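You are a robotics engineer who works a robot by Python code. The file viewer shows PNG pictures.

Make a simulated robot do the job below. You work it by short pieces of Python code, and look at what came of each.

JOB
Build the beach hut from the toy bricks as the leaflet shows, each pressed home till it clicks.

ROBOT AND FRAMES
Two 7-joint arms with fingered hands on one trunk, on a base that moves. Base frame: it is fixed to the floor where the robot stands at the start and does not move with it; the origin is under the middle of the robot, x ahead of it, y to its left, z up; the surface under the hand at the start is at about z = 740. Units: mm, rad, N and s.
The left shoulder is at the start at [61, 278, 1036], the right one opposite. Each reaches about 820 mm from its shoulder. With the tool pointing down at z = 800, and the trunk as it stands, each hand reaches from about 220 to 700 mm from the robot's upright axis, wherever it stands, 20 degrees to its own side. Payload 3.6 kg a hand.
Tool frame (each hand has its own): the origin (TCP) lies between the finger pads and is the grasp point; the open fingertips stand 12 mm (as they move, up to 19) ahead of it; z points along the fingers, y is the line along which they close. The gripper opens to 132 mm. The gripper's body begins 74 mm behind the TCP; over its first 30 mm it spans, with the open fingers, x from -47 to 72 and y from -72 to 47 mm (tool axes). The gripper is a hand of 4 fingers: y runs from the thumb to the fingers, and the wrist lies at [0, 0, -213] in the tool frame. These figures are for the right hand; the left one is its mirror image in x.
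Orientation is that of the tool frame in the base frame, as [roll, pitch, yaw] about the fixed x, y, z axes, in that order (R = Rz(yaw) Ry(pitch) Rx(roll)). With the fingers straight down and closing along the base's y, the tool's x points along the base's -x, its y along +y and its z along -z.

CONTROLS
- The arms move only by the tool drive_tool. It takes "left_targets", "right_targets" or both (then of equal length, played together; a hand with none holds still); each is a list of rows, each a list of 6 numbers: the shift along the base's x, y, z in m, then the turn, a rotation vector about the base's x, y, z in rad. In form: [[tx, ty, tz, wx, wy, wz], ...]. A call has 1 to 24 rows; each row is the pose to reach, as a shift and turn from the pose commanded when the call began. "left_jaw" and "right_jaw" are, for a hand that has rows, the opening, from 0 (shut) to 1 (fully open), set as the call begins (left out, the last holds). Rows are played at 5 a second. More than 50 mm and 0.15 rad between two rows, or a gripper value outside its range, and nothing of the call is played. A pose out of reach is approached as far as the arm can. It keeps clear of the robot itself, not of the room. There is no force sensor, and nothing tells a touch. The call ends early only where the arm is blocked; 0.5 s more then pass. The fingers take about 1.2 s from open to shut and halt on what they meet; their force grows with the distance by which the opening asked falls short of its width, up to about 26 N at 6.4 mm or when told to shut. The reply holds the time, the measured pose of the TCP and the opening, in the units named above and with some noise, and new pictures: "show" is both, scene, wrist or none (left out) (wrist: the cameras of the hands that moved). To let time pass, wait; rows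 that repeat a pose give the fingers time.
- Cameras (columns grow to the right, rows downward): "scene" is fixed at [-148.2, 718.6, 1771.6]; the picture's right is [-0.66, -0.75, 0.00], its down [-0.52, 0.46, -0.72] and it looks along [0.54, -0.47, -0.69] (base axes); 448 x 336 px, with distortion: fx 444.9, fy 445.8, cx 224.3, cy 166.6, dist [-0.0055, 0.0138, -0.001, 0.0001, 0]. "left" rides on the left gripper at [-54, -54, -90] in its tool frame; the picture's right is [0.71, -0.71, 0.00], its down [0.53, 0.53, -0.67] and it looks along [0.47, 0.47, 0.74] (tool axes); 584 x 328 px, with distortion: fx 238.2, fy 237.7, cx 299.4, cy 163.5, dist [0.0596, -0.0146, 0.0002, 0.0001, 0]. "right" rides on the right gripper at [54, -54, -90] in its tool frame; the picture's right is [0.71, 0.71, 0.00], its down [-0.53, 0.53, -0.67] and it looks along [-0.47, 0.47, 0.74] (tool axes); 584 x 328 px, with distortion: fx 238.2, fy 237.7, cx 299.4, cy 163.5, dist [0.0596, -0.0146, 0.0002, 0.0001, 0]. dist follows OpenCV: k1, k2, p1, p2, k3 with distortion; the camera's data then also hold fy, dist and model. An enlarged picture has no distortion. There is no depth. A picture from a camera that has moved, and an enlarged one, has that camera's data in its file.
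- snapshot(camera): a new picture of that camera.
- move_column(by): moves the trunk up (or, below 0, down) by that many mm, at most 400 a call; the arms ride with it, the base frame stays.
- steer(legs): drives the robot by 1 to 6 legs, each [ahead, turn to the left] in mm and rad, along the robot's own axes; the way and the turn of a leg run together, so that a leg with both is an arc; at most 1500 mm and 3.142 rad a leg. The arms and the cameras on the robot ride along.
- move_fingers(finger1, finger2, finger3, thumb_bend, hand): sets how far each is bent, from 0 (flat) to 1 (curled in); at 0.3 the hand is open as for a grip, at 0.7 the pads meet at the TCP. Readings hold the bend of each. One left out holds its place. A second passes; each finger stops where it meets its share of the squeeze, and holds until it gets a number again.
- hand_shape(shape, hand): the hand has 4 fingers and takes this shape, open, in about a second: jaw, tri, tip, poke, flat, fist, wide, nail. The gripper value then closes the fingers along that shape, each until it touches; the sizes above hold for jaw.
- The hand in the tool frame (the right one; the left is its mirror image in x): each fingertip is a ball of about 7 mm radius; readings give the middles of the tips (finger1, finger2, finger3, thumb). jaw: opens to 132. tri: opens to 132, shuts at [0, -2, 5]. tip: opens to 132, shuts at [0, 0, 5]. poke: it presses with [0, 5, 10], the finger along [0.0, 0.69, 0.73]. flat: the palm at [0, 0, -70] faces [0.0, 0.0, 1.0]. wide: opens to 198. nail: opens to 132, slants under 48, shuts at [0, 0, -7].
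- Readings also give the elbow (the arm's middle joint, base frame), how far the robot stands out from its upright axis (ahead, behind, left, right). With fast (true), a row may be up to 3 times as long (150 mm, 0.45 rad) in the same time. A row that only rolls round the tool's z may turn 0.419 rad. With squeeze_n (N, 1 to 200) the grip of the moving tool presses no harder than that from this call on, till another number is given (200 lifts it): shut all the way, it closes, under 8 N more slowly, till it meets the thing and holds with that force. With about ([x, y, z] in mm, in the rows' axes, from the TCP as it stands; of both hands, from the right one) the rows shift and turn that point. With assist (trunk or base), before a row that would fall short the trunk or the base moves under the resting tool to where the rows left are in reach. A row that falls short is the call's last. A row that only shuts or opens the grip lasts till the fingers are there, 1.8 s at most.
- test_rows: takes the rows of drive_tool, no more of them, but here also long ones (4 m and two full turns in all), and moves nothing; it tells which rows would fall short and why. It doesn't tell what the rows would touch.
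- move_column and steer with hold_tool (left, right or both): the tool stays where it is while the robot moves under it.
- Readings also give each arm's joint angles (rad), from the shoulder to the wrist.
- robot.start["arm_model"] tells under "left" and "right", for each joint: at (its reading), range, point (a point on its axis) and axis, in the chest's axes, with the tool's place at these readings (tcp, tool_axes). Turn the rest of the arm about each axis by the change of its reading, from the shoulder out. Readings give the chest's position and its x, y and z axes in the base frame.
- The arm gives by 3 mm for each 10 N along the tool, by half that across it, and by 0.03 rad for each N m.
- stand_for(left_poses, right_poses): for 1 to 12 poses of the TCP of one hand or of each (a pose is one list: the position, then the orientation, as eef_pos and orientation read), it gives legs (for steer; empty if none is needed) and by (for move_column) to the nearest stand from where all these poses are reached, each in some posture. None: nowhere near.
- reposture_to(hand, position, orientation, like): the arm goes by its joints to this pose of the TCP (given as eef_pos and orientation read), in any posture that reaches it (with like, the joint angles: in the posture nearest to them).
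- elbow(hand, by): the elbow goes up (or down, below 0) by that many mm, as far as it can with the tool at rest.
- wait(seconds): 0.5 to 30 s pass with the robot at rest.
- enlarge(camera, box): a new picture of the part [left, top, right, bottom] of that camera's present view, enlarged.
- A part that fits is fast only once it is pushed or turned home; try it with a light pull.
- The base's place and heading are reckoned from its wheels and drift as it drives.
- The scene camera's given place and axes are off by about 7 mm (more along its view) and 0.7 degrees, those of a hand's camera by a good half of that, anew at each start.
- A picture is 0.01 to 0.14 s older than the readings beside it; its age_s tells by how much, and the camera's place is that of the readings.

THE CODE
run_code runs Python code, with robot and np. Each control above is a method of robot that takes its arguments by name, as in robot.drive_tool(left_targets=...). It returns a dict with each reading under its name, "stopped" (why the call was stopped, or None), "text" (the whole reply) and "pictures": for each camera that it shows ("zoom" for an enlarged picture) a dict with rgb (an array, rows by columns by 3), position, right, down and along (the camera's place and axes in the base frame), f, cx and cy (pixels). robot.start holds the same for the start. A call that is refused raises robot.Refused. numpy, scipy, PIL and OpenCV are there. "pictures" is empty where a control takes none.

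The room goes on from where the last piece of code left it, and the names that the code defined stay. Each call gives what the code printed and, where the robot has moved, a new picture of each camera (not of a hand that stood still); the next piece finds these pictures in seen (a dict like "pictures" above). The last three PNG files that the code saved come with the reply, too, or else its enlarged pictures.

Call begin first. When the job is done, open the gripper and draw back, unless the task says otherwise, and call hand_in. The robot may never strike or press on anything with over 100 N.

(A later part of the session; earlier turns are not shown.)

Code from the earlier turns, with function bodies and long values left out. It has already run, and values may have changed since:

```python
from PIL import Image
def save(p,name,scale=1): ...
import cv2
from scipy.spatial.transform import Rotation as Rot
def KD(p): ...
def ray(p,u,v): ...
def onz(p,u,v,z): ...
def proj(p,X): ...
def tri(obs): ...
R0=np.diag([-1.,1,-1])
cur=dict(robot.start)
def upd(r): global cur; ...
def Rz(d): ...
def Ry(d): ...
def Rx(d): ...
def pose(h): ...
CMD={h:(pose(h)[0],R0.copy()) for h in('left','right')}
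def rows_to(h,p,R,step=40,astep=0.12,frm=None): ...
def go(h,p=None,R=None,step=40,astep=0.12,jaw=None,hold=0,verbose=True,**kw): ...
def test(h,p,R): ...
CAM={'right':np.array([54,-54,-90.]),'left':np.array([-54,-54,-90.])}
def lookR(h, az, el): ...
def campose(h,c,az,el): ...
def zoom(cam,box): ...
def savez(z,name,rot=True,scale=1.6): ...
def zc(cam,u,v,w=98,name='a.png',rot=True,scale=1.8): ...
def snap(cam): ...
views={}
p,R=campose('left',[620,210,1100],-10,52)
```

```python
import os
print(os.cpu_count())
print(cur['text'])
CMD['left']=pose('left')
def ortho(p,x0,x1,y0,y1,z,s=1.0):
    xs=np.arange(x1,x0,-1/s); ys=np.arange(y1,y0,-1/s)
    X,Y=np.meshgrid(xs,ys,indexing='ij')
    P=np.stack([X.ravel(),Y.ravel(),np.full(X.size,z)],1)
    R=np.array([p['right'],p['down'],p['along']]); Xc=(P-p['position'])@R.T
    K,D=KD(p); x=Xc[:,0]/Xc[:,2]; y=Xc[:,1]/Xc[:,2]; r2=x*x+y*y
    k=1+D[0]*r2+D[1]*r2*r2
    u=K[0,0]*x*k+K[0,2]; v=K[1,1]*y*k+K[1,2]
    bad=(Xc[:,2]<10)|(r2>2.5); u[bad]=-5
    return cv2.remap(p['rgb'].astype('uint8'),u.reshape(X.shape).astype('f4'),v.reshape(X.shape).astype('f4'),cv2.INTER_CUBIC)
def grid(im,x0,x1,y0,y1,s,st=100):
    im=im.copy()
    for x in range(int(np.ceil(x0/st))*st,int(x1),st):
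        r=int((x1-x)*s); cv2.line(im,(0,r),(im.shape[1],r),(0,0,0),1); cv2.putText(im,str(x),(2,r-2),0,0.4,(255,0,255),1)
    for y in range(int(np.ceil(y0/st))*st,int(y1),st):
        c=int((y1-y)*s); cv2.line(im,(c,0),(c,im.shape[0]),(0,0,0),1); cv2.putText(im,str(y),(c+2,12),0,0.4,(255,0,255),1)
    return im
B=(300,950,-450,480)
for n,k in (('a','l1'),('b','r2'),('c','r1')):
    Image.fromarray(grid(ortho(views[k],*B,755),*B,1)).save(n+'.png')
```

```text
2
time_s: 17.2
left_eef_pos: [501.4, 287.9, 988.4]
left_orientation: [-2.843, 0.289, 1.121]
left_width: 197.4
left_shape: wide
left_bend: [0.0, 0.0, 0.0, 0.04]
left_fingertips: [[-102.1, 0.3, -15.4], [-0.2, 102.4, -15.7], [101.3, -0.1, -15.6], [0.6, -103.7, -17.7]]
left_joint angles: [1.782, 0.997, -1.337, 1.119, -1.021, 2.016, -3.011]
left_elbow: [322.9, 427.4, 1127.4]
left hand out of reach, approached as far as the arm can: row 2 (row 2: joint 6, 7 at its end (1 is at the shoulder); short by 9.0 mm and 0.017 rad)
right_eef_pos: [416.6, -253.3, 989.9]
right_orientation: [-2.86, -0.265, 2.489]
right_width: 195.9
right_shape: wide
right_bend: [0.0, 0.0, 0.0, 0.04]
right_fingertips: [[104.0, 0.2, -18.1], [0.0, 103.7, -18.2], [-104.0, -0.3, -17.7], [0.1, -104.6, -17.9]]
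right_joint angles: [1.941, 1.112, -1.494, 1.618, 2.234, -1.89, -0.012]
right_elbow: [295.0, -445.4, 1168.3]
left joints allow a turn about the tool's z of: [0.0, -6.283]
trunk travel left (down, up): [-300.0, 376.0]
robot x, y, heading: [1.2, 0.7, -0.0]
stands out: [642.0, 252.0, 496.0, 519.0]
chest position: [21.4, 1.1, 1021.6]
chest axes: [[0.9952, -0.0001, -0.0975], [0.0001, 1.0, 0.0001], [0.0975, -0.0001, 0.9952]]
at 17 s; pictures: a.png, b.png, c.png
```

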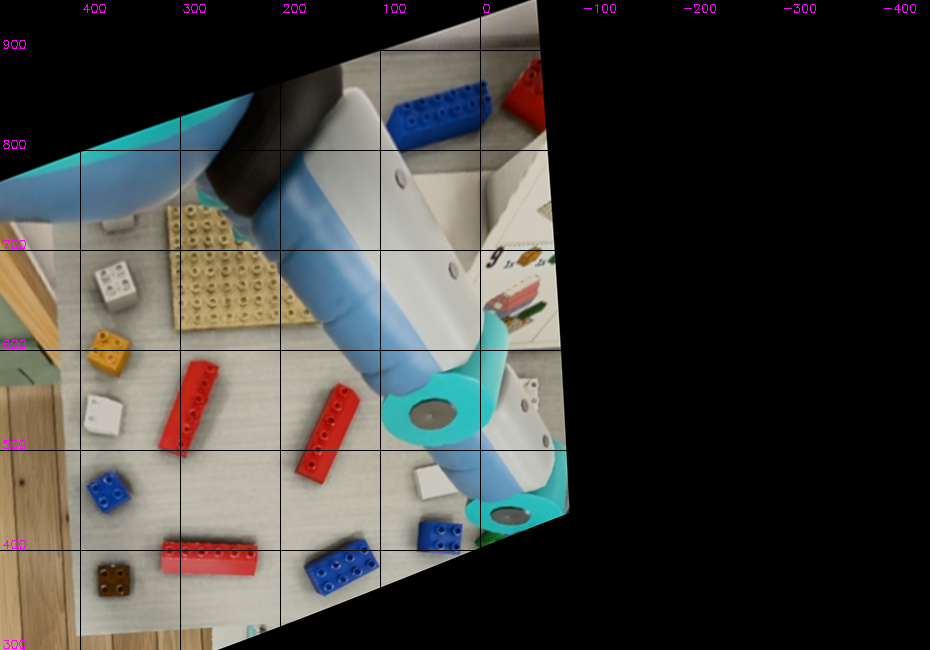

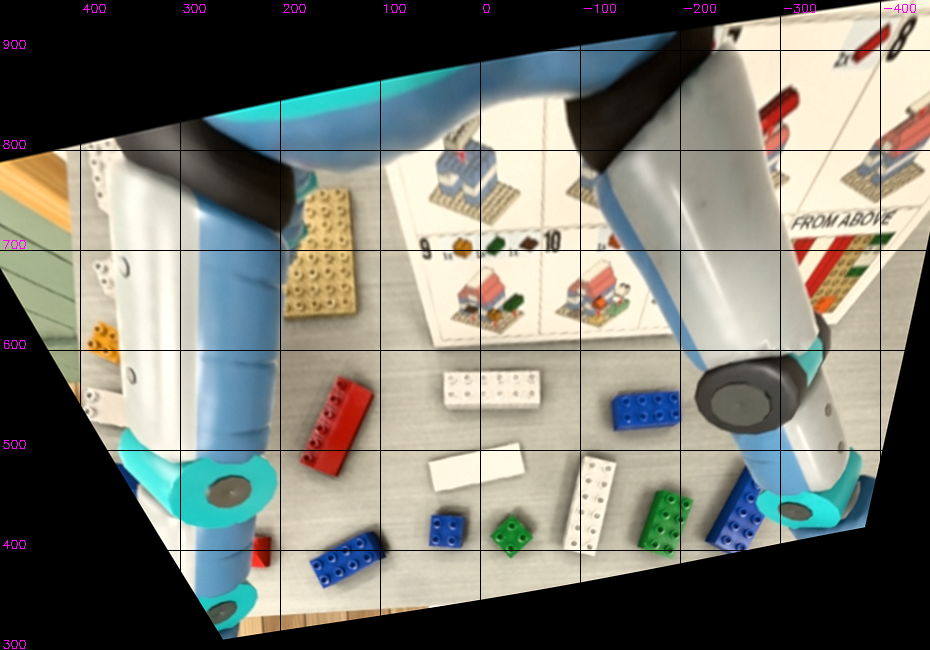

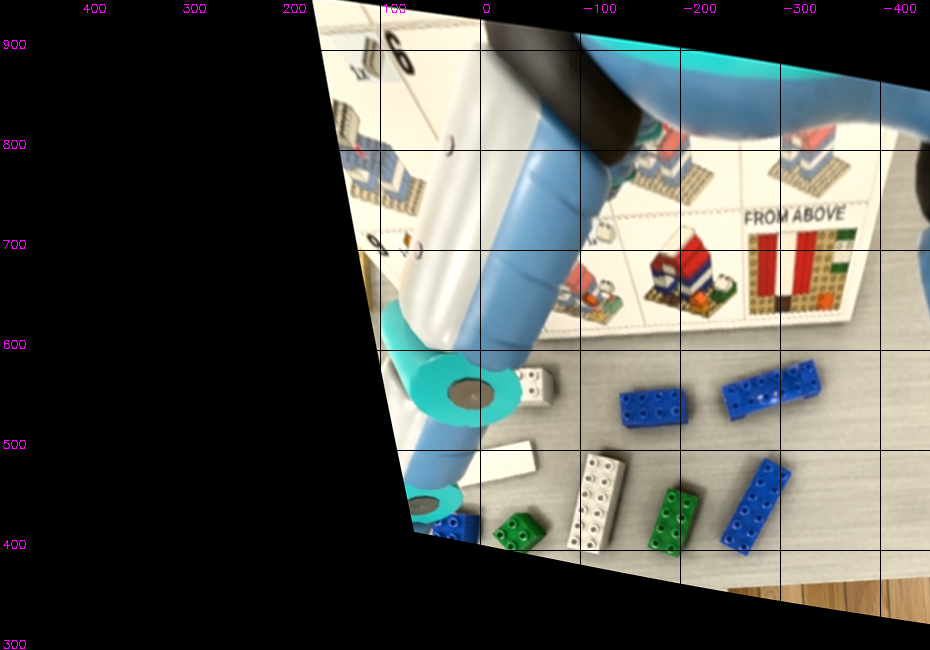

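```python
from scipy.optimize import least_squares
AM=robot.start['arm_model']
def chest(): return np.array(cur['chest position'],float),np.array(cur['chest axes'],float)
print(chest())
def fk(h,q,ch=None,pts=False):
    m=AM[h]; R=np.eye(3); t=np.zeros(3); P=[]
    for i in range(7):
        a=np.array(m['axis'][i]);a=a/np.linalg.norm(a); c=np.array(m['point'][i])
        P.append(R@c+t)
        Ri=Rot.from_rotvec(a*(q[i]-m['at'][i])).as_matrix()
        t=R@(c-Ri@c)+t; R=R@Ri
    cp,cR=ch or chest(); cR=cR.T
    p=cR@(R@np.array(m['tcp'])+t)+cp; Rt=cR@R@np.array(m['tool_axes']).T
    if pts: return p,Rt,np.array(P)@cR.T+cp
    return p,Rt
for h in('left','right'):
    p,R=fk(h,cur[h+'_joint angles']); print(p,pose(h)[0],np.degrees(Rot.from_matrix(R@pose(h)[1].T).as_rotvec()))
def eul(R): return list(Rot.from_matrix(R).as_euler('xyz'))
for P in ([700,220,770],[835,40,760],[840,270,760],[370,365,760]):
    r=robot.stand_for(left_poses=[P+eul(R0)]); print(P,r['text'])
    r=robot.stand_for(right_poses=[P+eul(R0)]); print(P,r['text'])
```

```text
(array([  21.4,    1.1, 1021.6]), array([[ 1. , -0. , -0.1],
       [ 0. ,  1. ,  0. ],
       [ 0.1, -0. ,  1. ]]))
[499.69 288.01 990.51] [501.4 287.9 988.4] [-0.08 -0.04  0.06]
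[ 414.98 -251.02  991.86] [ 416.6 -253.3  989.9] [ 0.06 -0.03  0.1 ]
[700, 220, 770] legs: [[150.0, 0.0]]
by: -100.0
[700, 220, 770] legs: [[0.0, 1.25], [237.2, 0.0], [0.0, -0.726]]
by: 0.0
[835, 40, 760] legs: [[225.0, 0.0], [0.0, -0.524]]
by: 0.0
[835, 40, 760] legs: [[150.0, 0.0], [0.0, 1.047]]
by: 0.0
[840, 270, 760] legs: [[225.0, 0.0], [0.0, -0.262]]
by: 0.0
[840, 270, 760] legs: [[0.0, 0.321], [237.2, 0.0], [0.0, 0.726]]
by: 0.0
[370, 365, 760] legs: []
by: 0.0
[370, 365, 760] legs: [[0.0, -1.571], [-300.0, 0.0], [0.0, 1.571]]
by: 0.0
at 17 s; pictures: scene
```

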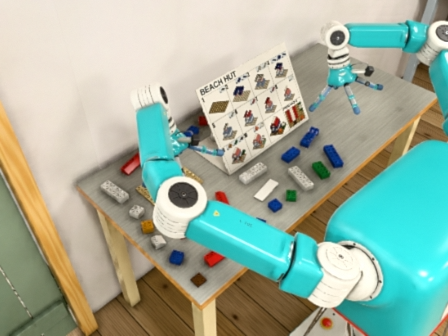

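```python
def go(h,p=None,R=None,step=40,astep=0.12,jaw=None,hold=0,verbose=True,**kw):
    if p is None:p=CMD[h][0]
    if R is None:R=CMD[h][1]
    p=np.array(p,float); ok=True
    while True:
        rows=rows_to(h,p,R,step,astep)
        last=len(rows)+hold<=24
        if last: rows=rows+[rows[-1]]*hold
        else: rows=rows[:min(24,max(1,len(rows)-1))]
        a={h+'_targets':rows}
        if jaw is not None:a[h+'_jaw']=jaw
        r=upd(robot.drive_tool(**a,**kw))
        l=np.array(rows[-1])
        CMD[h]=(CMD[h][0]+l[:3]*1000,Rot.from_rotvec(l[3:]).as_matrix()@CMD[h][1])
        short=[s for s in r['text'].split('\n') if 'out of reach' in s or 'short' in s or 'blocked' in s]
        if r.get('stopped') or short:
            print('!!',r.get('stopped'),short); CMD[h]=pose(h); ok=False; break
        if last:break
    pm,Rm=pose(h)
    if verbose: print(h,'at',pm,'err',pm-p,'rot',np.degrees(Rot.from_matrix(Rm@R.T).as_rotvec()),'w',cur[h+'_width'],'t',cur['time_s'])
    return ok
go('left',[400,330,1000],Rz(0)@R0)
p,R=campose('left',[380,420,1000],-140,42); print(p)
test('left',p,R)
```

```text
left at [ 398.1  330.  1001. ] err [-1.9  0.   1. ] rot [0.32 0.11 0.03] w 197.0 t 21.2
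[314.61 365.13 918.48]
every row is in reach
left fingertips at the last pose, as now bent (base frame): [[324.0, 468.0, 928.0], [213.0, 375.0, 944.0], [306.0, 264.0, 944.0], [419.0, 357.0, 930.0]]
at 21 s; pictures: scene, left
```

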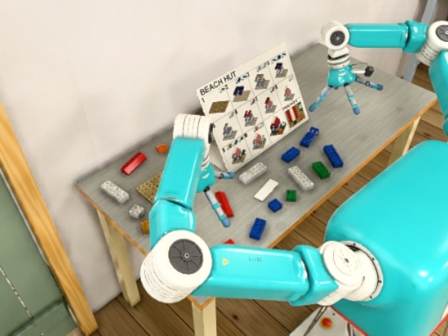

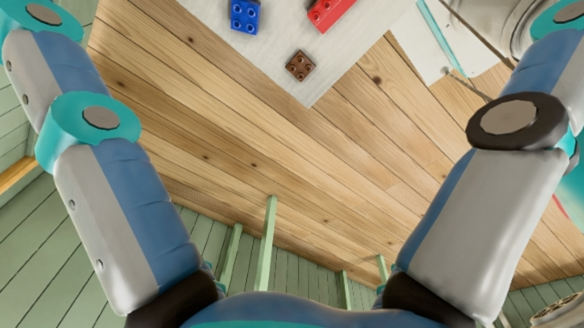

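```python
p,R=campose('left',[380,440,1020],-128,42)
go('left',p,R); v=snap('left'); views['tr1']=v; savez(v,'a.png',scale=1.8)
```

```text
left at [326.5 371.7 940.1] err [-0.95 -1.04  1.62] rot [-0.09  0.24 -0.14] w 196.1 t 24.8
at 25 s; pictures: scene, left, a.png
```

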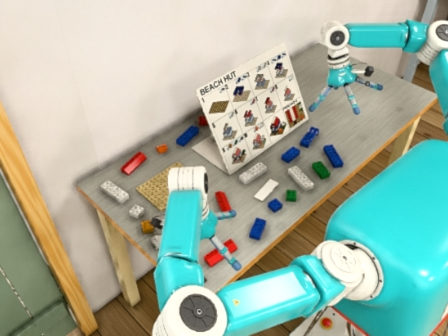

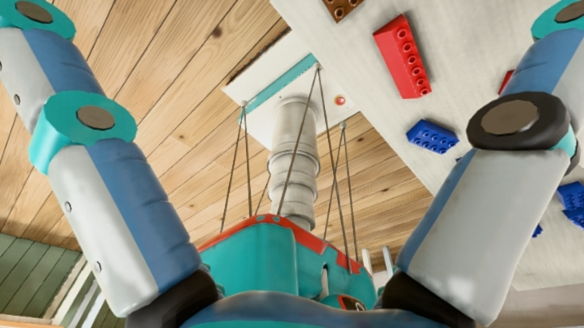

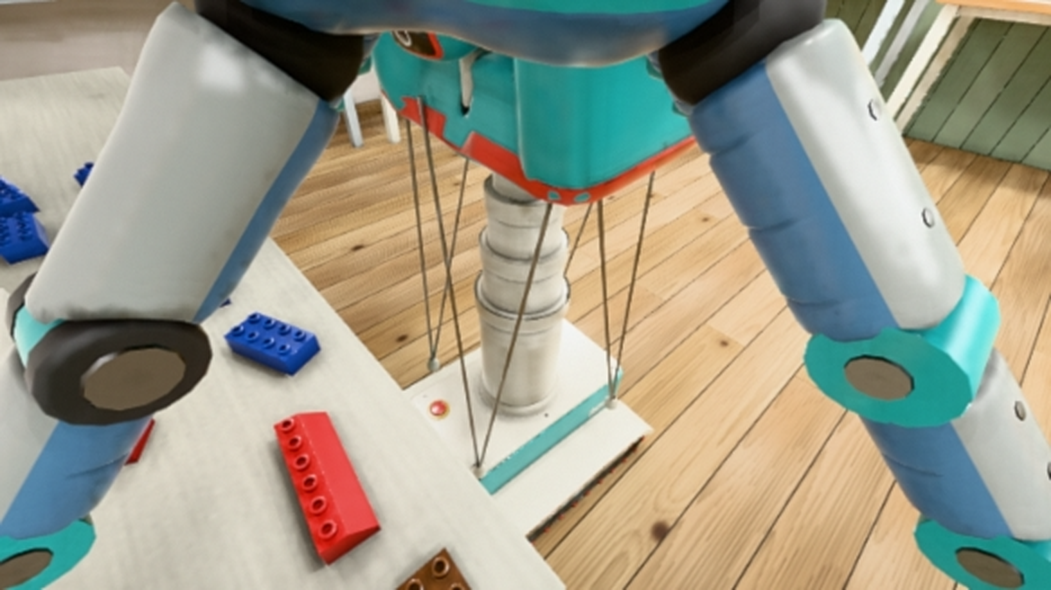

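```python
p,R=campose('left',[250,520,960],-108,35); test('left',p,R)
go('left',p,R,hold=2); v=snap('left'); views['tr2']=v; savez(v,'a.png',scale=1.8)
```

```text
every row is in reach
left fingertips at the last pose, as now bent (base frame): [[173.0, 524.0, 891.0], [129.0, 388.0, 924.0], [268.0, 343.0, 924.0], [314.0, 479.0, 892.0]]
left at [218.5 428.4 888.7] err [-2.25 -1.58 -0.79] rot [-0.24  0.18 -0.24] w 196.1 t 26.5
at 26 s; pictures: scene, left, a.png
```

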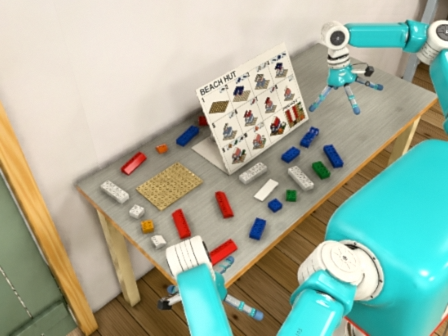

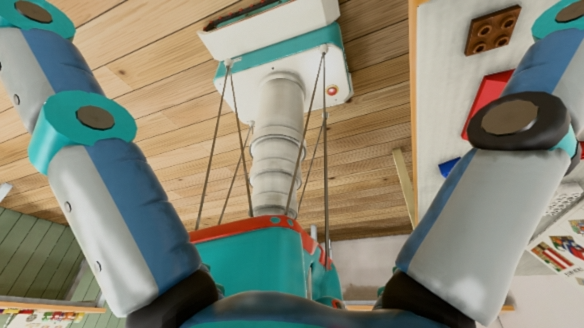

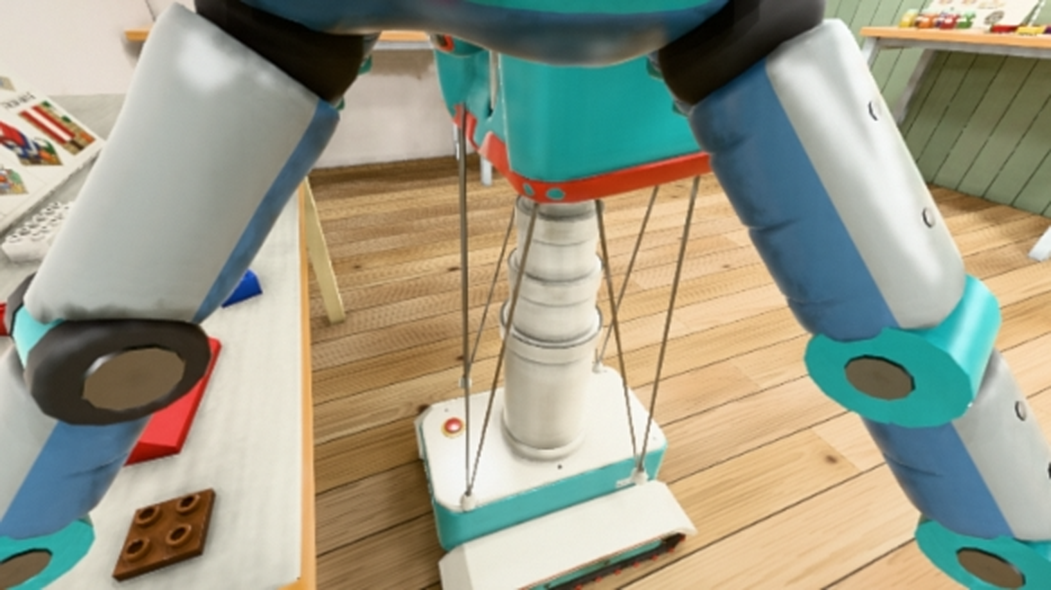

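```python
def U(v,a,b,s=1.8): return (v,583.5-(a+.5)/s,327.5-(b+.5)/s)
for n,a,b in [('bolt',(553,196),(529,188)),('anchor',(479,470),(468,497)),('cabletop',(416,97),(460,104)),('lamp',(403,38),(447,42)),('anchorR',(435,362),(466,382))]:
    print(n,tri([U(views['tr1'],*a),U(views['tr2'],*b)]))
print('table corner',onz(*U(views['l1'],354,547,2),740),onz(*U(views['tr2'],303,575),740),onz(*U(views['tr2'],303,200),740))
print('blue stud',tri([U(views['l1'],467,351,2),U(views['l2'],417,445,2)]))
z=zoom('scene',[90,105,230,225]); savez(z,'a.png',rot=False,scale=2.4)
```

```text
bolt [116.63 171.01 817.07]
anchor [188.71 102.94 245.04]
cabletop [117.73 -89.68 839.76]
lamp [133.67 -67.1  910.25]
anchorR [ 127.71 -162.13  247.45]
table corner [310.79 407.82 740.  ] [308.85 401.28 740.  ] [335.61 -67.66 740.  ]
blue stud [463.38 389.42 742.32]
at 26 s; pictures: a.png
```

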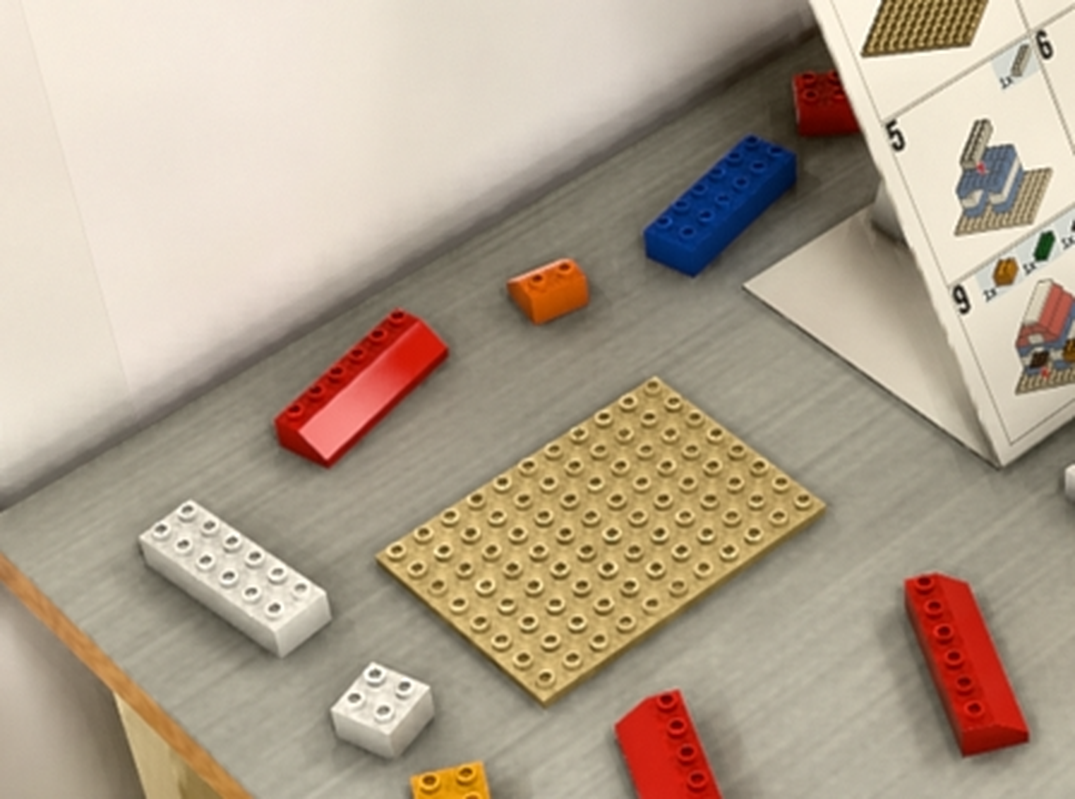

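```python
upd(robot.hand_shape(shape='flat',hand='right'))
go('right',[230,-430,980],Rz(-30)@R0)
go('left',[260,420,980])
go('left',[380,330,980],R0)
upd(robot.hand_shape(shape='tip',hand='left'))
print(cur['text'])
def steer(legs,**kw):
    r=upd(robot.steer(legs=legs,**kw))
    for h in CMD: CMD[h]=pose(h)
    print('base',cur['robot x, y, heading'],[s for s in r['text'].split('\n') if 'bump' in s or 'short' in s])
steer([[110,0]])
```

```text
right at [ 230.4 -431.2  982.9] err [ 0.4 -1.2  2.9] rot [0.16 0.1  0.11] w 0.0 t 29.8
left at [258.3 418.8 980.3] err [-1.7 -1.2  0.3] rot [-0.19  0.08 -0.22] w 196.0 t 30.9
left at [378.3 329.4 980.8] err [-1.7 -0.6  0.8] rot [ 0.15  0.23 -0.03] w 196.0 t 34.8
time_s: 35.7
left_eef_pos: [378.0, 329.6, 980.8]
left_orientation: [3.14, -0.004, -3.14]
left_width: 132.0
left_shape: tip
left_bend: [0.05, 0.3, 0.05, 0.25]
left_fingertips: [[-95.3, 0.0, -8.5], [-0.4, 70.0, 8.3], [95.4, -0.5, -9.3], [0.8, -72.8, 4.8]]
left_joint angles: [1.983, 1.583, -1.499, 2.077, -1.105, 1.625, -0.67]
left_elbow: [175.4, 538.8, 1168.4]
right_eef_pos: [230.7, -431.2, 982.9]
right_orientation: [3.14, -0.003, 2.62]
right_width: 0.0
right_shape: flat
right_bend: [0.6, 0.55, 0.6, 0.76]
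right_fingertips: [[14.0, 0.1, 12.8], [-0.1, 23.7, 14.0], [-13.9, -0.2, 12.2], [-0.2, 15.6, -2.8]]
right_joint angles: [1.948, 2.229, -1.37, 2.389, 2.121, -1.796, -0.433]
right_elbow: [-12.9, -574.3, 1119.3]
trunk travel left (down, up): [-300.0, 376.0]
robot x, y, heading: [1.2, 0.7, -0.0]
stands out: [484.0, 250.0, 612.0, 646.0]
chest position: [21.0, 0.8, 1021.0]
chest axes: [[0.9953, 0.0, -0.0972], [0.0, 1.0, 0.0], [0.0972, 0.0, 0.9953]]
base [107.4, 0.2, 0.001] []
at 37 s; pictures: scene, right, left
```

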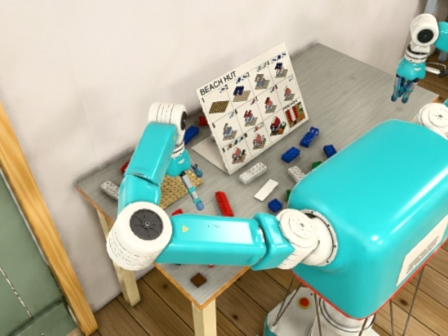

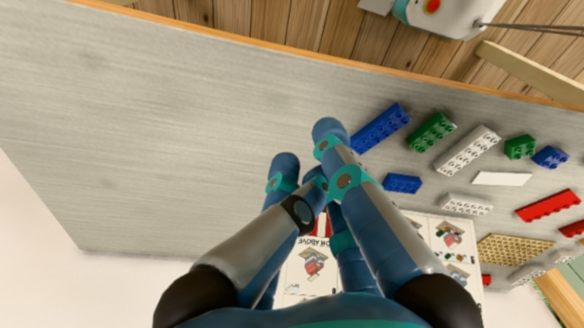

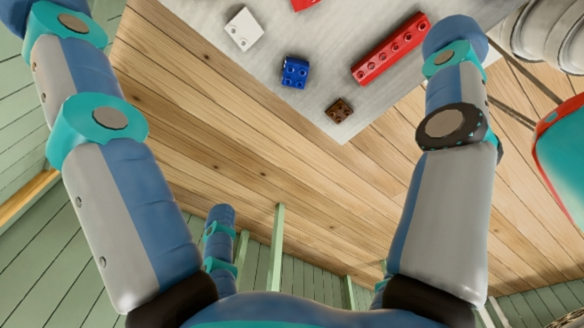

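```python
for P in ([660,220,830],[700,220,760],[740,220,760]):
    test('left',P,R0)
go('left',[600,250,950]); go('left',[660,220,830],hold=3)
print(cur['left_joint angles'],cur['chest position'])
v=snap('left'); print(proj(v,[[690,220,745]]))
```

```text
every row is in reach
left fingertips at the last pose, as now bent (base frame): [[758.0, 219.0, 839.0], [662.0, 292.0, 824.0], [566.0, 219.0, 839.0], [662.0, 146.0, 824.0]]
every row is in reach
left fingertips at the last pose, as now bent (base frame): [[798.0, 219.0, 769.0], [702.0, 292.0, 754.0], [606.0, 219.0, 769.0], [702.0, 146.0, 754.0]]
every row is in reach
left fingertips at the last pose, as now bent (base frame): [[838.0, 219.0, 769.0], [742.0, 292.0, 754.0], [646.0, 219.0, 769.0], [742.0, 146.0, 754.0]]
left at [600.1 250.3 948.8] err [ 0.1  0.3 -1.2] rot [0. 0. 0.] w 132.0 t 39.1
left at [661.8 219.6 829.9] err [ 1.8 -0.4 -0.1] rot [ 0.07  0.11 -0.  ] w 132.0 t 40.6
[1.719, 0.888, -1.59, 1.403, -1.325, 1.372, -0.744] [128.1, 0.4, 1020.5]
[[268.01  56.06]]
at 41 s; pictures: scene, left
```

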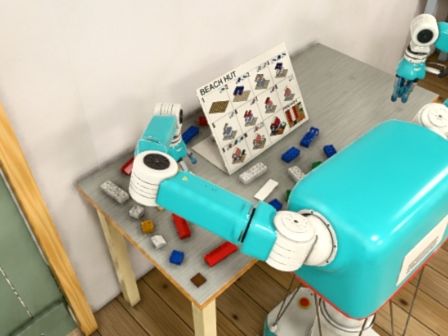

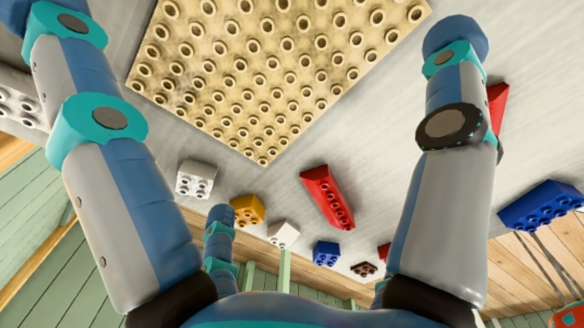

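```python
r=robot.enlarge(camera='left',box=[150,0,420,152]); print(r.keys(), r['text']); z=r['pictures']['zoom']; savez(z,'a.png'); print({k:v for k,v in z.items() if k!='rgb'})
z2=zc('left',270,60,98,'b.png',scale=1.6)
P=np.array([zoom('left',[150,0,420,152])['position'] for i in range(6)]); print(P, P.std(0))
```

```text
dict_keys(['stopped', 'text', '2.20 times; it has an f, cx and cy of its own', 'pictures']) 2.20 times; it has an f, cx and cy of its own
{'position': array([715.1, 164.3, 920.6]), 'right': array([-0.7 , -0.71,  0.  ]), 'down': array([-0.53,  0.52,  0.67]), 'along': array([-0.48,  0.47, -0.74]), 'f': 523.9, 'cx': 322.1, 'cy': 352.1, 'age_s': 0.019}
[[715.1 164.3 920.6]
 [715.1 164.3 920.6]
 [715.1 164.3 920.6]
 [715.1 164.3 920.6]
 [715.1 164.3 920.6]
 [715.1 164.3 920.6]] [0. 0. 0.]
at 41 s; pictures: a.png, b.png
```

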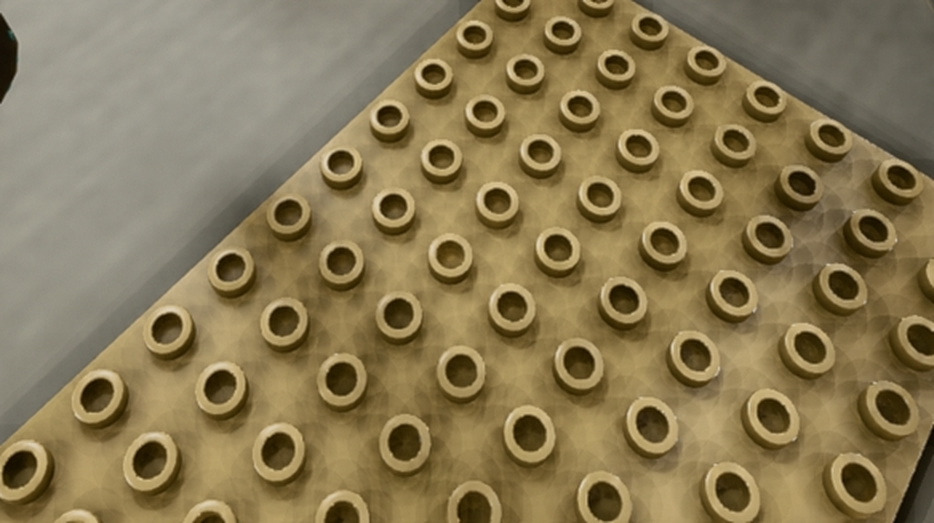

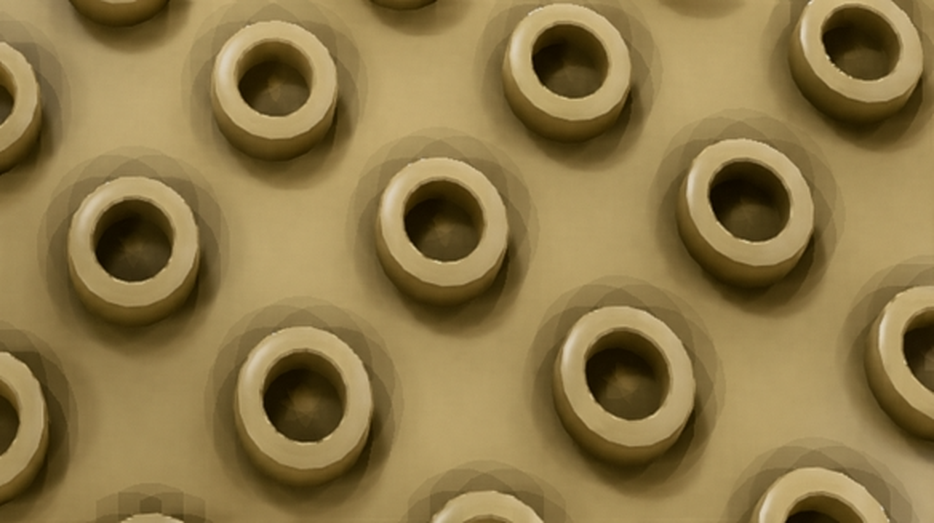

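```python
from scipy import ndimage as ndi
DELTA={'left':np.zeros(6),'right':np.zeros(6)}
def fix(p,h='left',d=None):
    d=DELTA[h] if d is None else d
    q=dict(p); Rc=np.array([p['right'],p['down'],p['along']],float).T
    u,_,vt=np.linalg.svd(Rc); Rc=u@vt
    q['position']=np.array(p['position'],float)+Rc@d[:3]
    Rn=Rc@Rot.from_rotvec(d[3:6]).as_matrix()
    q['right'],q['down'],q['along']=Rn.T
    q['raw']={k:v for k,v in p.items()}
    return q
def pj(p,X):
    X=np.asarray(X,float); R=np.array([p['right'],p['down'],p['along']]); Xc=(X-p['position'])@R.T
    x=Xc[...,0]/Xc[...,2]; y=Xc[...,1]/Xc[...,2]
    if 'dist' in p:
        D=p['dist']; r2=x*x+y*y; k=1+D[0]*r2+D[1]*r2*r2
        x,y=x*k+2*D[2]*x*y+D[3]*(r2+2*x*x), y*k+D[2]*(r2+2*y*y)+2*D[3]*x*y
    return np.stack([p['f']*x+p['cx'],p.get('fy',p['f'])*y+p['cy']],-1)
def plane_img(p,o,R,ax,ay,s=5):
    # image of plane through o with axes R[:,0] (columns), R[:,1] (rows)
    xs=np.arange(ax[0],ax[1],1/s); ys=np.arange(ay[0],ay[1],1/s)
    X,Y=np.meshgrid(xs,ys); P=o+X[...,None]*R[:,0]+Y[...,None]*R[:,1]
    uv=pj(p,P).astype('f4'); H,W=p['rgb'].shape[:2]
    valid=(uv[...,0]>0)&(uv[...,0]<W-1)&(uv[...,1]>0)&(uv[...,1]<H-1)&(((P-p['position'])@p['along'])>10)
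    return cv2.remap(p['rgb'].astype('f4'),uv[...,0],uv[...,1],cv2.INTER_CUBIC,borderMode=cv2.BORDER_REPLICATE),valid
RIN,ROUT=2.85,4.7
def ringscore(im,s=5,rin=None,rout=None,wout=0.5):
    rin=rin or RIN; rout=rout or ROUT
    g=np.log(np.clip(im,0,255).mean(2)+12); g=cv2.GaussianBlur(g,(0,0),0.2*s)
    gx=cv2.Sobel(g,cv2.CV_32F,1,0,ksize=3)/8*s; gy=cv2.Sobel(g,cv2.CV_32F,0,1,ksize=3)/8*s
    m=np.hypot(gx,gy); w=1/(m+0.15); gx*=w; gy*=w
    n=int(6*s); y,x=np.mgrid[-n:n+1,-n:n+1]/s; r=np.hypot(x,y)+1e-6
    a=np.exp(-(r-rin)**2/(2*.2**2)); b=np.exp(-(r-rout)**2/(2*.2**2))
    k=(a/a.sum()-wout*b/b.sum())/(1+wout)
    return cv2.filter2D(gx,-1,(k*x/r).astype('f4'))+cv2.filter2D(gy,-1,(k*y/r).astype('f4'))
def rings(p,o,R,ax,ay,s=5,thr=0.3):
    im,valid=plane_img(p,o,R,ax,ay,s); sc=ringscore(im,s)
    valid=cv2.erode(valid.astype('u1'),cv2.getStructuringElement(cv2.MORPH_ELLIPSE,(int(9*s)|1,)*2),borderValue=0)>0
    mx=(sc==ndi.maximum_filter(sc,size=int(9*s)))&(sc>thr)&valid
    out=[]
    for r,c in zip(*np.nonzero(mx)):
        dx=(sc[r,c-1]-sc[r,c+1])/(2*(sc[r,c-1]-2*sc[r,c]+sc[r,c+1])); dy=(sc[r-1,c]-sc[r+1,c])/(2*(sc[r-1,c]-2*sc[r,c]+sc[r+1,c]))
        out.append([ax[0]+(c+dx)/s,ay[0]+(r+dy)/s,sc[r,c]])
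    out=np.array(out).reshape(-1,3)
    uv=pj(p,o+out[:,:1]*R[:,0]+out[:,1:2]*R[:,1])
    return out,uv,im
out,uv,im=rings(z,np.array([0,0,750.]),np.eye(3),(610,770),(120,330))
print(len(out),np.sort(out[:,2]))
im2=np.clip(im,0,255).astype('u1').copy()
for x,y,sc in out:
    for rr in(RIN,ROUT): cv2.circle(im2,(int((x-610)*5*16),int((y-120)*5*16)),int(rr*5*16),(255,0,0),1,cv2.LINE_AA,4)
Image.fromarray(im2[::-1]).save('a.png')
from scipy.spatial import cKDTree
print(np.median(cKDTree(out[:,:2]).query(out[:,:2],2)[0][:,1]))
```

```text
63 [0.3  0.31 0.31 0.31 0.32 0.32 0.33 0.34 0.37 0.73 0.76 0.77 0.77 0.79
 0.8  0.8  0.8  0.81 0.81 0.81 0.81 0.81 0.81 0.81 0.81 0.81 0.82 0.82
 0.82 0.82 0.82 0.82 0.82 0.82 0.82 0.82 0.82 0.82 0.82 0.82 0.83 0.83
 0.83 0.83 0.83 0.83 0.83 0.83 0.83 0.83 0.83 0.83 0.83 0.83 0.83 0.83
 0.83 0.84 0.84 0.84 0.84 0.85 0.85]
15.854024219954814
at 41 s; pictures: a.png
```

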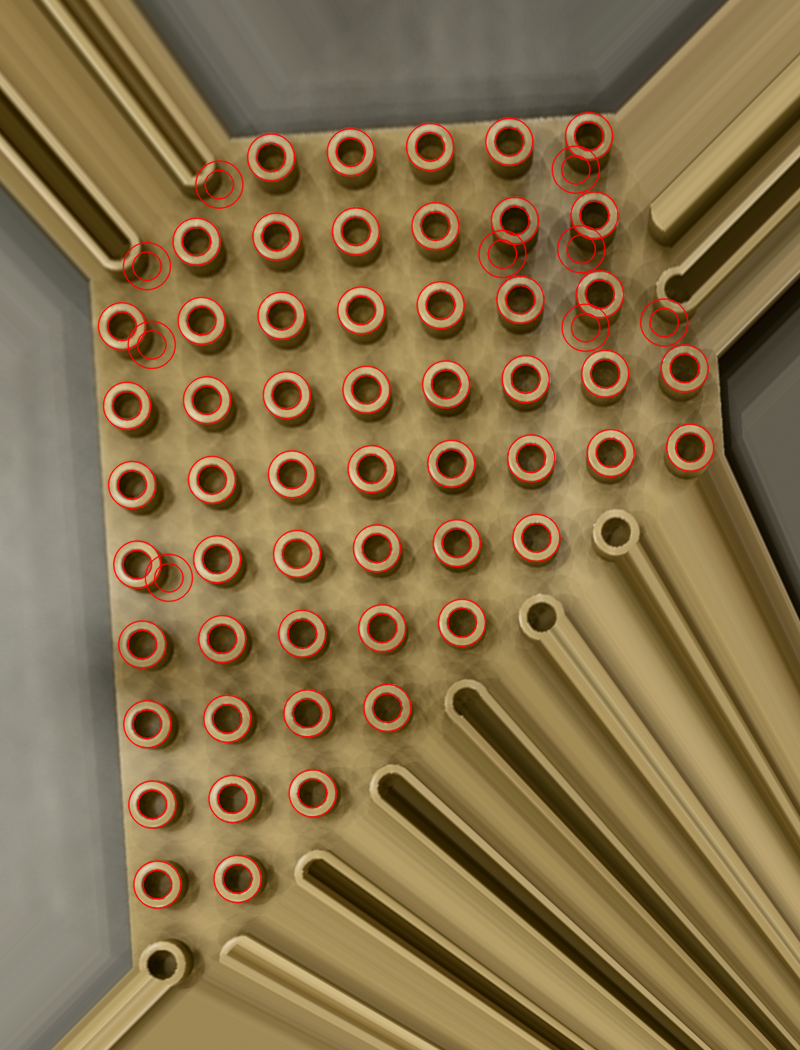

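```python
P=np.array([snap('left')['position'] for i in range(5)]); print(P)
def settle(h,n=4):
    ps=[];qs=[]
    for i in range(n):
        r=robot.snapshot(camera=h); p=r['pictures'][h]
        ps.append(p['position']); qs.append(np.array([p['right'],p['down'],p['along']]))
    return np.mean(ps,0),np.mean(qs,0),p
r=robot.snapshot(camera='left'); print(r.keys())
for i in range(3):
    r=upd(robot.wait(seconds=0.5)); print(r['left_eef_pos'],r['left_orientation'],zoom('left',[150,0,420,152])['position'])
```

```text
[[715.1 164.3 920.6]
 [715.1 164.3 920.6]
 [715.1 164.3 920.6]
 [715.1 164.3 920.6]
 [715.1 164.3 920.6]]
dict_keys(['stopped', 'text', 'taken', 'pictures'])
[661.6, 219.6, 830.1] [-3.141, -0.004, -3.136] [714.9 164.3 920.9]
[661.7, 219.6, 830.3] [-3.141, -0.004, -3.136] [714.9 164.3 921. ]
[661.7, 219.6, 830.3] [-3.141, -0.004, -3.136] [715.  164.4 921. ]
at 42 s; pictures: scene, 090_zoom.png, 092_zoom.png, 094_zoom.png
```

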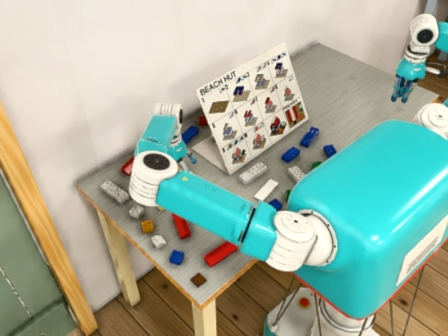

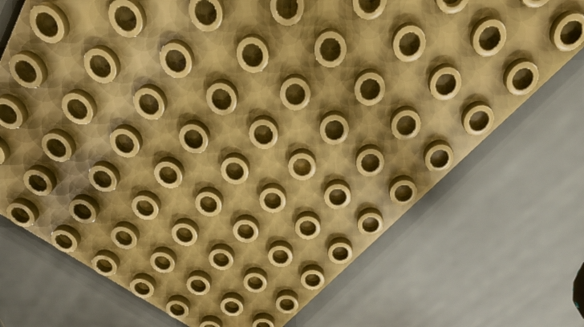

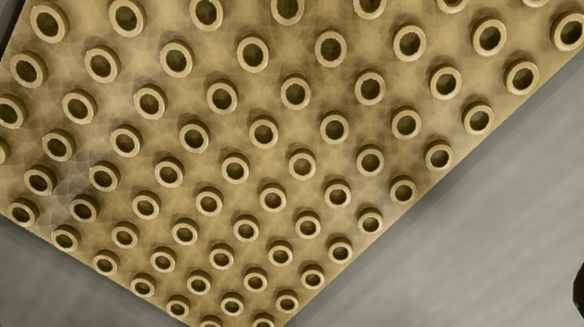

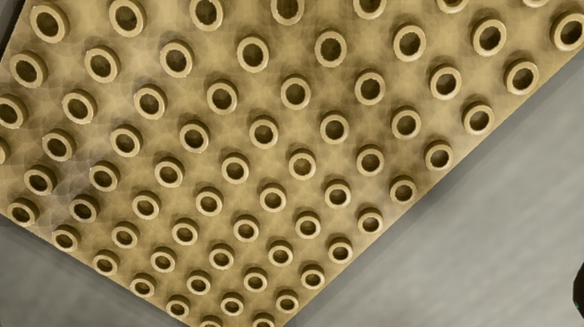

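```python
def tiny(): Image.new('RGB',(8,8)).save('a.png')
def zat(h,X,w=200):
    v=snap(h); c=pj(fix(v,h),np.array(X,float)); hh=w*328/584
    l=np.clip(c[0]-w/2,0,584-w); t=np.clip(c[1]-hh/2,0,328-hh)
    return zoom(h,[l,t,l+w,t+hh])
cal=[]
def grab():
    upd(robot.wait(seconds=0.5))
    cal.append([zoom('left',[150,10,430,167]),zoom('left',[170,100,410,235]),dict(cur)])
grab()
for P,R in [([690,230,800],Rz(0)@R0),([690,230,790],Rz(-50)@R0),([690,230,800],Rz(-100)@R0),([670,230,870],Rz(-100)@R0),([680,230,810],Rz(-40)@Ry(-20)@R0),
            ([690,230,800],Rz(50)@R0),([690,230,790],Rz(95)@R0),([680,240,860],Rz(95)@R0),([690,230,800],Rz(140)@R0),([690,230,790],Rz(185)@R0),([680,230,820],Ry(-20)@Rz(140)@R0),([680,220,820],Rx(-15)@Rz(60)@R0)]:
    if not go('left',P,R,hold=2): break
    grab()
tiny()
```

```text
left at [691.1 230.3 799.1] err [ 1.1  0.3 -0.9] rot [-0.03  0.34  0.32] w 132.0 t 43.5
left at [690.7 230.7 789.5] err [ 0.7  0.7 -0.5] rot [ 0.1  -0.03 -0.17] w 132.0 t 46.1
left at [692.  229.9 798.7] err [ 2.  -0.1 -1.3] rot [ 0.22  0.23 -0.13] w 132.0 t 48.7
left at [669.6 229.1 868.4] err [-0.4 -0.9 -1.6] rot [-0.01 -0.03  0.04] w 132.0 t 50.4
left at [681.3 229.9 809.1] err [ 1.3 -0.1 -0.9] rot [-0.03  0.18  0.15] w 132.0 t 53.5
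left at [691.3 227.8 798.2] err [ 1.3 -2.2 -1.8] rot [ 0.22  0.08 -0.06] w 132.0 t 57.5
left at [692.  229.7 790.3] err [ 2.  -0.3  0.3] rot [-0.19  0.19 -0.14] w 132.0 t 59.9
left at [682.8 240.7 860.6] err [2.8 0.7 0.6] rot [-0.14  0.25 -0.14] w 132.0 t 61.7
left at [691.6 230.8 799.4] err [ 1.6  0.8 -0.6] rot [-0.27  0.    0.06] w 132.0 t 64.0
left at [692.5 228.3 790.8] err [ 2.5 -1.7  0.8] rot [-0.28  0.2   0.21] w 132.0 t 66.4
left at [681.8 229.5 818.6] err [ 1.8 -0.5 -1.4] rot [ 0.15  0.02 -0.15] w 132.0 t 69.0
left at [682.7 219.3 819.9] err [ 2.7 -0.7 -0.1] rot [-0.15  0.19 -0.28] w 132.0 t 72.8
at 73 s; pictures: scene, left, a.png
```

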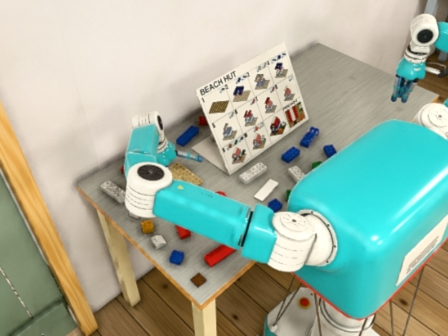

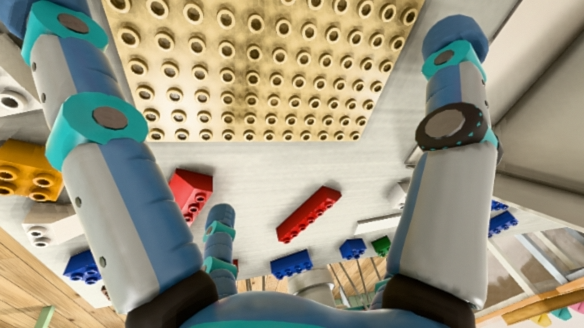

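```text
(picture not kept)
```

```python
def plateR(yaw): return Rz(yaw)@np.array([[0,1,0],[-1,0,0],[0,0,1.]])
def calres(x,obs,full=False):
    d=x[:6]; o=x[6:9]; R=Rot.from_rotvec([x[10],x[11],0]).as_matrix()@plateR(x[9]); out=[]
    for k,p,ij,uv in obs:
        q=fix(p,d=d); X=o+x[12]*(ij[:,:1]*R[:,0]+ij[:,1:2]*R[:,1])
        dist=np.linalg.norm(X-q['position'],axis=1)[:,None]
        out.append(((pj(q,X)-uv)*dist/p['f']))
    if full: return out
    return np.r_[np.concatenate(out).ravel(),d[:3]/4*.3,d[3:]/.007*.3,x[10:12]/.005*.3,(x[12]-16)*10]
def getobs(x,ks):
    obs=[]; R=plateR(x[9])
    for k in ks:
        for p in cal[k][:2]:
            out,uv,_=rings(fix(p,d=x[:6]),x[6:9],R,(-18,178),(-18,130),thr=0.55)
            if len(out)<3: continue
            ph=np.angle(np.exp(2j*np.pi*out[:,:2]/16).mean(0))/2/np.pi*16
            ij=np.round((out[:,:2]-ph)/16); good=np.linalg.norm(out[:,:2]-ph-ij*16,axis=1)<2.5
            obs.append((k,p,ij[good],uv[good]))
            if p is cal[k][0]: print(k,good.sum(),ph,ij[good].min(0),ij[good].max(0))
    return obs
x=np.r_[np.zeros(6),632.8,296.2,749,3.9,0,0,16]
for ks in ([0,1,2],[0,1,2,3,4,5,6,12],range(13),range(13)):
    obs=getobs(x,ks); x=least_squares(calres,x,args=(obs,),loss='soft_l1',f_scale=.5,x_scale='jac').x
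    print('x',np.round(x,4).tolist())
for o,r in zip(obs,calres(x,obs,True)): print(o[0],len(r),r.mean(0),r.std(0))
```

```text
0 55 [-0.86 -1.01] [ 0. -0.] [9. 7.]
1 54 [-1.69 -1.31] [-0. -0.] [9. 7.]
2 46 [-1.64  1.58] [ 2. -0.] [8. 7.]
x [0.9062, -1.8404, -1.5444, -0.0011, 0.0052, -0.0196, 631.6967, 293.9208, 750.3879, 4.9498, -0.0022, 0.0004, 15.9901]
0 55 [-0.04 -0.04] [-0.  0.] [9. 7.]
1 54 [-0.06 -0.12] [-0. -0.] [9. 7.]
2 46 [-0.08  0.  ] [2. 0.] [8. 7.]
3 57 [-3.98  1.77] [0. 0.] [9. 7.]
4 80 [-3.36  0.84] [0. 0.] [10.  7.]
5 49 [-0.82 -0.13] [2. 0.] [8. 7.]
6 58 [1.1  1.76] [0. 1.] [9. 6.]
12 57 [0.78 0.94] [ 1. -0.] [10.  6.]
x [0.38, -2.2181, -2.3219, -0.0053, -0.0086, -0.0047, 635.3912, 295.8876, 751.6724, 3.786, 0.0006, 0.0024, 15.8944]
0 55 [ 0.1  -0.48] [0. 0.] [9. 7.]
1 54 [-0.44 -0.57] [ 0. -0.] [9. 7.]
2 46 [ 1.47 -0.35] [2. 0.] [8. 7.]
3 57 [-1.25 -0.01] [0. 0.] [9. 7.]
4 80 [-0.38 -0.61] [0. 0.] [10.  7.]
5 49 [-0.44 -0.26] [2. 0.] [8. 7.]
6 58 [-0.45 -0.14] [0. 1.] [9. 6.]
7 49 [1.52 1.52] [0. 0.] [9. 7.]
8 70 [0.21 1.12] [0. 0.] [10.  7.]
9 48 [-0.45  0.5 ] [2. 0.] [7. 7.]
10 51 [-1.66  0.77] [0. 0.] [10.  7.]
11 57 [0.18 0.1 ] [2. 0.] [9. 7.]
12 57 [-1.01 -0.55] [1. 0.] [10.  6.]
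x [0.636, -3.4203, -1.4561, -0.0081, -0.0151, 0.0024, 636.6613, 296.1708, 750.9117, 3.2076, 0.0006, 0.0014, 15.8651]
0 55 [-0.15 -0.63] [0. 0.] [9. 7.]
1 54 [-0.93 -0.69] [ 0. -0.] [9. 7.]
2 46 [ 1.44 -0.47] [2. 0.] [8. 7.]
3 57 [-1.06 -0.49] [0. 0.] [9. 7.]
4 80 [-0.13 -0.87] [0. 0.] [10.  7.]
5 49 [-0.61  0.06] [2. 0.] [8. 7.]
6 58 [-1.26 -0.55] [0. 1.] [9. 6.]
7 49 [0.71 0.74] [0. 0.] [9. 7.]
8 69 [-0.35  0.  ] [0. 0.] [10.  7.]
9 48 [-0.93 -0.6 ] [2. 0.] [7. 7.]
10 51 [-1.75 -0.31] [0. 0.] [10.  7.]
11 57 [-0.45 -0.7 ] [2. 0.] [9. 7.]
12 57 [-1.51 -0.81] [1. 0.] [10.  6.]
x [0.6268, -3.417, -1.458, -0.0081, -0.015, 0.0025, 636.6651, 296.171, 750.9194, 3.2053, 0.0006, 0.0013, 15.8643]
0 55 [-0.44  0.04] [0.09 0.09]
0 21 [-0.38 -0.09] [0.06 0.07]
1 54 [ 0.12 -0.44] [0.17 0.12]
1 37 [ 0.15 -0.63] [0.17 0.12]
2 46 [0.43 2.  ] [0.34 0.35]
2 44 [0.31 1.43] [0.32 0.28]
3 57 [-0.39 -0.25] [0.2  0.16]
3 42 [-0.4  -0.29] [0.1  0.14]
4 80 [0.29 0.48] [0.24 0.1 ]
4 33 [0.3  0.46] [0.14 0.05]
5 49 [0.6  0.17] [0.08 0.15]
5 45 [ 0.53 -0.  ] [0.11 0.19]
6 58 [ 0.72 -0.14] [0.24 0.1 ]
6 39 [ 0.69 -0.11] [0.15 0.05]
7 49 [-1.88 -0.12] [0.18 0.07]
7 45 [-1.82 -0.34] [0.12 0.2 ]
8 69 [-0.64 -0.07] [0.1  0.08]
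8 27 [-0.64 -0.19] [0.1  0.12]
9 48 [0.11 0.23] [0.13 0.07]
9 48 [0.13 0.07] [0.04 0.13]
10 51 [-0.9   0.65] [0.11 0.05]
10 53 [-0.86  0.51] [0.06 0.12]
11 57 [ 0.14 -0.36] [0.25 0.22]
11 44 [ 0.07 -0.18] [0.16 0.1 ]
12 57 [ 0.8  -0.48] [0.11 0.09]
12 22 [ 0.76 -0.5 ] [0.06 0.09]
at 73 s; pictures: none, as the robot has not moved
```

```python
cmdl=[([660,220,830],R0),([690,230,800],Rz(0)@R0),([690,230,790],Rz(-50)@R0),([690,230,800],Rz(-100)@R0),([670,230,870],Rz(-100)@R0),([680,230,810],Rz(-40)@Ry(-20)@R0),
            ([690,230,800],Rz(50)@R0),([690,230,790],Rz(95)@R0),([680,240,860],Rz(95)@R0),([690,230,800],Rz(140)@R0),([690,230,790],Rz(185)@R0),([680,230,820],Ry(-20)@Rz(140)@R0),([680,220,820],Rx(-15)@Rz(60)@R0)]
def pnp(ob,pitch=16):
    def f(d):
        o=[]
        for k,p,ij,uv in ob:
            q=fix(p,d=d); R=plateR(x[9]); X=x[6:9]+pitch*(ij[:,:1]*R[:,0]+ij[:,1:2]*R[:,1]); o.append((pj(q,X)-uv).ravel())
        return np.concatenate(o)
    s=least_squares(f,x[:6],loss='soft_l1',f_scale=.5,x_scale='jac'); q=fix(ob[0][1],d=s.x)
    return q['position'],np.array([q['right'],q['down'],q['along']]).T,np.std(s.fun)
C=[pnp([o for o in obs if o[0]==k]) for k in range(13)]
print([round(c[2],2) for c in C])
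def he(Ts,lab):
    def f(y,full=False):
        o=[];Rw=Rot.from_rotvec(y[9:12]).as_matrix()
        for (p,R),(cp,cR,_) in zip(Ts,C):
            Rt=Rw@cR@Rot.from_rotvec(y[3:6]).as_matrix().T
            pt=Rw@(cp-x[6:9])+x[6:9]+y[6:9]-Rt@y[:3]
            o.append(np.r_[pt-p,Rot.from_matrix(Rt@R.T).as_rotvec()*150])
        return np.array(o) if full else np.concatenate(o)
    y0=np.r_[CAM['left'],Rot.from_matrix(Ts[0][1].T@C[0][1]).as_rotvec(),np.zeros(6)]
    s=least_squares(f,y0); print(lab,s.x); r=f(s.x,True); r[:,3:]*=57.3/150; print(r); print(r.std(0)); return s.x
Tm=[(np.array(c[2]['left_eef_pos']),Rot.from_euler('xyz',c[2]['left_orientation']).as_matrix()) for c in cal]
y=he(Tm,'meas'); he([(np.array(p),R) for p,R in cmdl],'cmd')
print(np.array([c[2]['left_joint angles'] for c in cal]))
```

```text
[np.float64(0.08), np.float64(0.14), np.float64(0.09), np.float64(0.09), np.float64(0.08), np.float64(0.09), np.float64(0.11), np.float64(0.13), np.float64(0.12), np.float64(0.09), np.float64(0.1), np.float64(0.08), np.float64(0.13)]
meas [-56.4  -56.55 -89.34  -0.7    0.28  -0.75  -0.15   0.83  -2.39  -0.
  -0.     0.01]
[[ 0.03 -0.18 -0.13  0.05  0.05 -0.08]
 [-0.3  -0.03  1.03  0.12 -0.04 -0.1 ]
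 [-0.15 -0.7  -0.26  0.06  0.01  0.08]
 [ 0.01  0.24  0.57 -0.07 -0.12  0.01]
 [ 1.09  0.23 -0.38  0.02  0.01 -0.07]
 [ 0.15 -0.3  -0.14 -0.01  0.14  0.02]
 [ 0.59  0.71  0.76 -0.14 -0.08 -0.04]
 [ 0.37 -0.28 -0.27  0.03 -0.08 -0.06]
 [-0.47  0.24 -0.51 -0.05 -0.02 -0.08]
 [ 0.33 -0.58 -0.46  0.03  0.03  0.05]
 [-0.51  1.17 -0.92 -0.02  0.03  0.11]
 [-0.56 -0.27  0.5  -0.02  0.08 -0.03]
 [-0.56 -0.22  0.22  0.04 -0.06  0.18]]
[0.48 0.5  0.55 0.06 0.07 0.08]
cmd [-56.03 -57.19 -89.87  -0.7    0.28  -0.74  -1.4    1.45  -1.18   0.
  -0.     0.  ]
[[-0.08  0.    0.67  0.    0.12  0.26]
 [-0.59  0.83  0.8   0.07  0.03  0.23]
 [ 0.18  0.6   0.11  0.05 -0.17 -0.02]
 [ 0.57 -0.05 -0.06  0.06  0.12  0.01]
 [-0.78 -0.62 -1.55  0.04 -0.04 -0.01]
 [-0.   -0.17 -0.41 -0.1   0.19  0.01]
 [ 0.01 -0.91 -0.57  0.13 -0.19 -0.08]
 [ 0.38 -0.1   0.49  0.01 -0.02 -0.18]
 [ 0.37  1.29  0.65 -0.06  0.05 -0.21]
 [-0.09  0.32 -0.59 -0.08 -0.09  0.01]
 [ 0.19 -0.45  0.34 -0.21  0.13  0.05]
 [-0.38 -0.24 -0.49  0.18 -0.02 -0.04]
 [ 0.23 -0.51  0.63 -0.04  0.02 -0.06]]
[0.38 0.59 0.67 0.1  0.11 0.13]
[[ 1.72  0.89 -1.59  1.41 -1.32  1.37 -0.74]
 [ 1.67  0.81 -1.62  1.22 -1.32  1.33 -0.86]
 [ 1.62  0.81 -1.56  1.22 -1.38  1.35 -1.73]
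 [ 1.61  0.81 -1.5   1.22 -1.41  1.4  -2.6 ]
 [ 1.72  0.9  -1.48  1.35 -1.34  1.49 -2.54]
 [ 1.56  1.07 -1.5   1.61 -1.5   1.   -1.41]
 [ 1.66  0.81 -1.6   1.22 -1.34  1.34  0.01]
 [ 1.7   0.8  -1.71  1.22 -1.26  1.28  0.77]
 [ 1.8   0.89 -1.67  1.29 -1.22  1.39  0.78]
 [ 1.74  0.81 -1.75  1.23 -1.23  1.26  1.55]
 [ 1.76  0.79 -1.82  1.22 -1.18  1.22  2.33]
 [ 1.85  0.99 -1.85  1.69 -1.61  0.97  1.98]
 [ 1.64  0.94 -1.57  1.3  -1.13  1.21  0.08]]
at 73 s; pictures: none, as the robot has not moved
```

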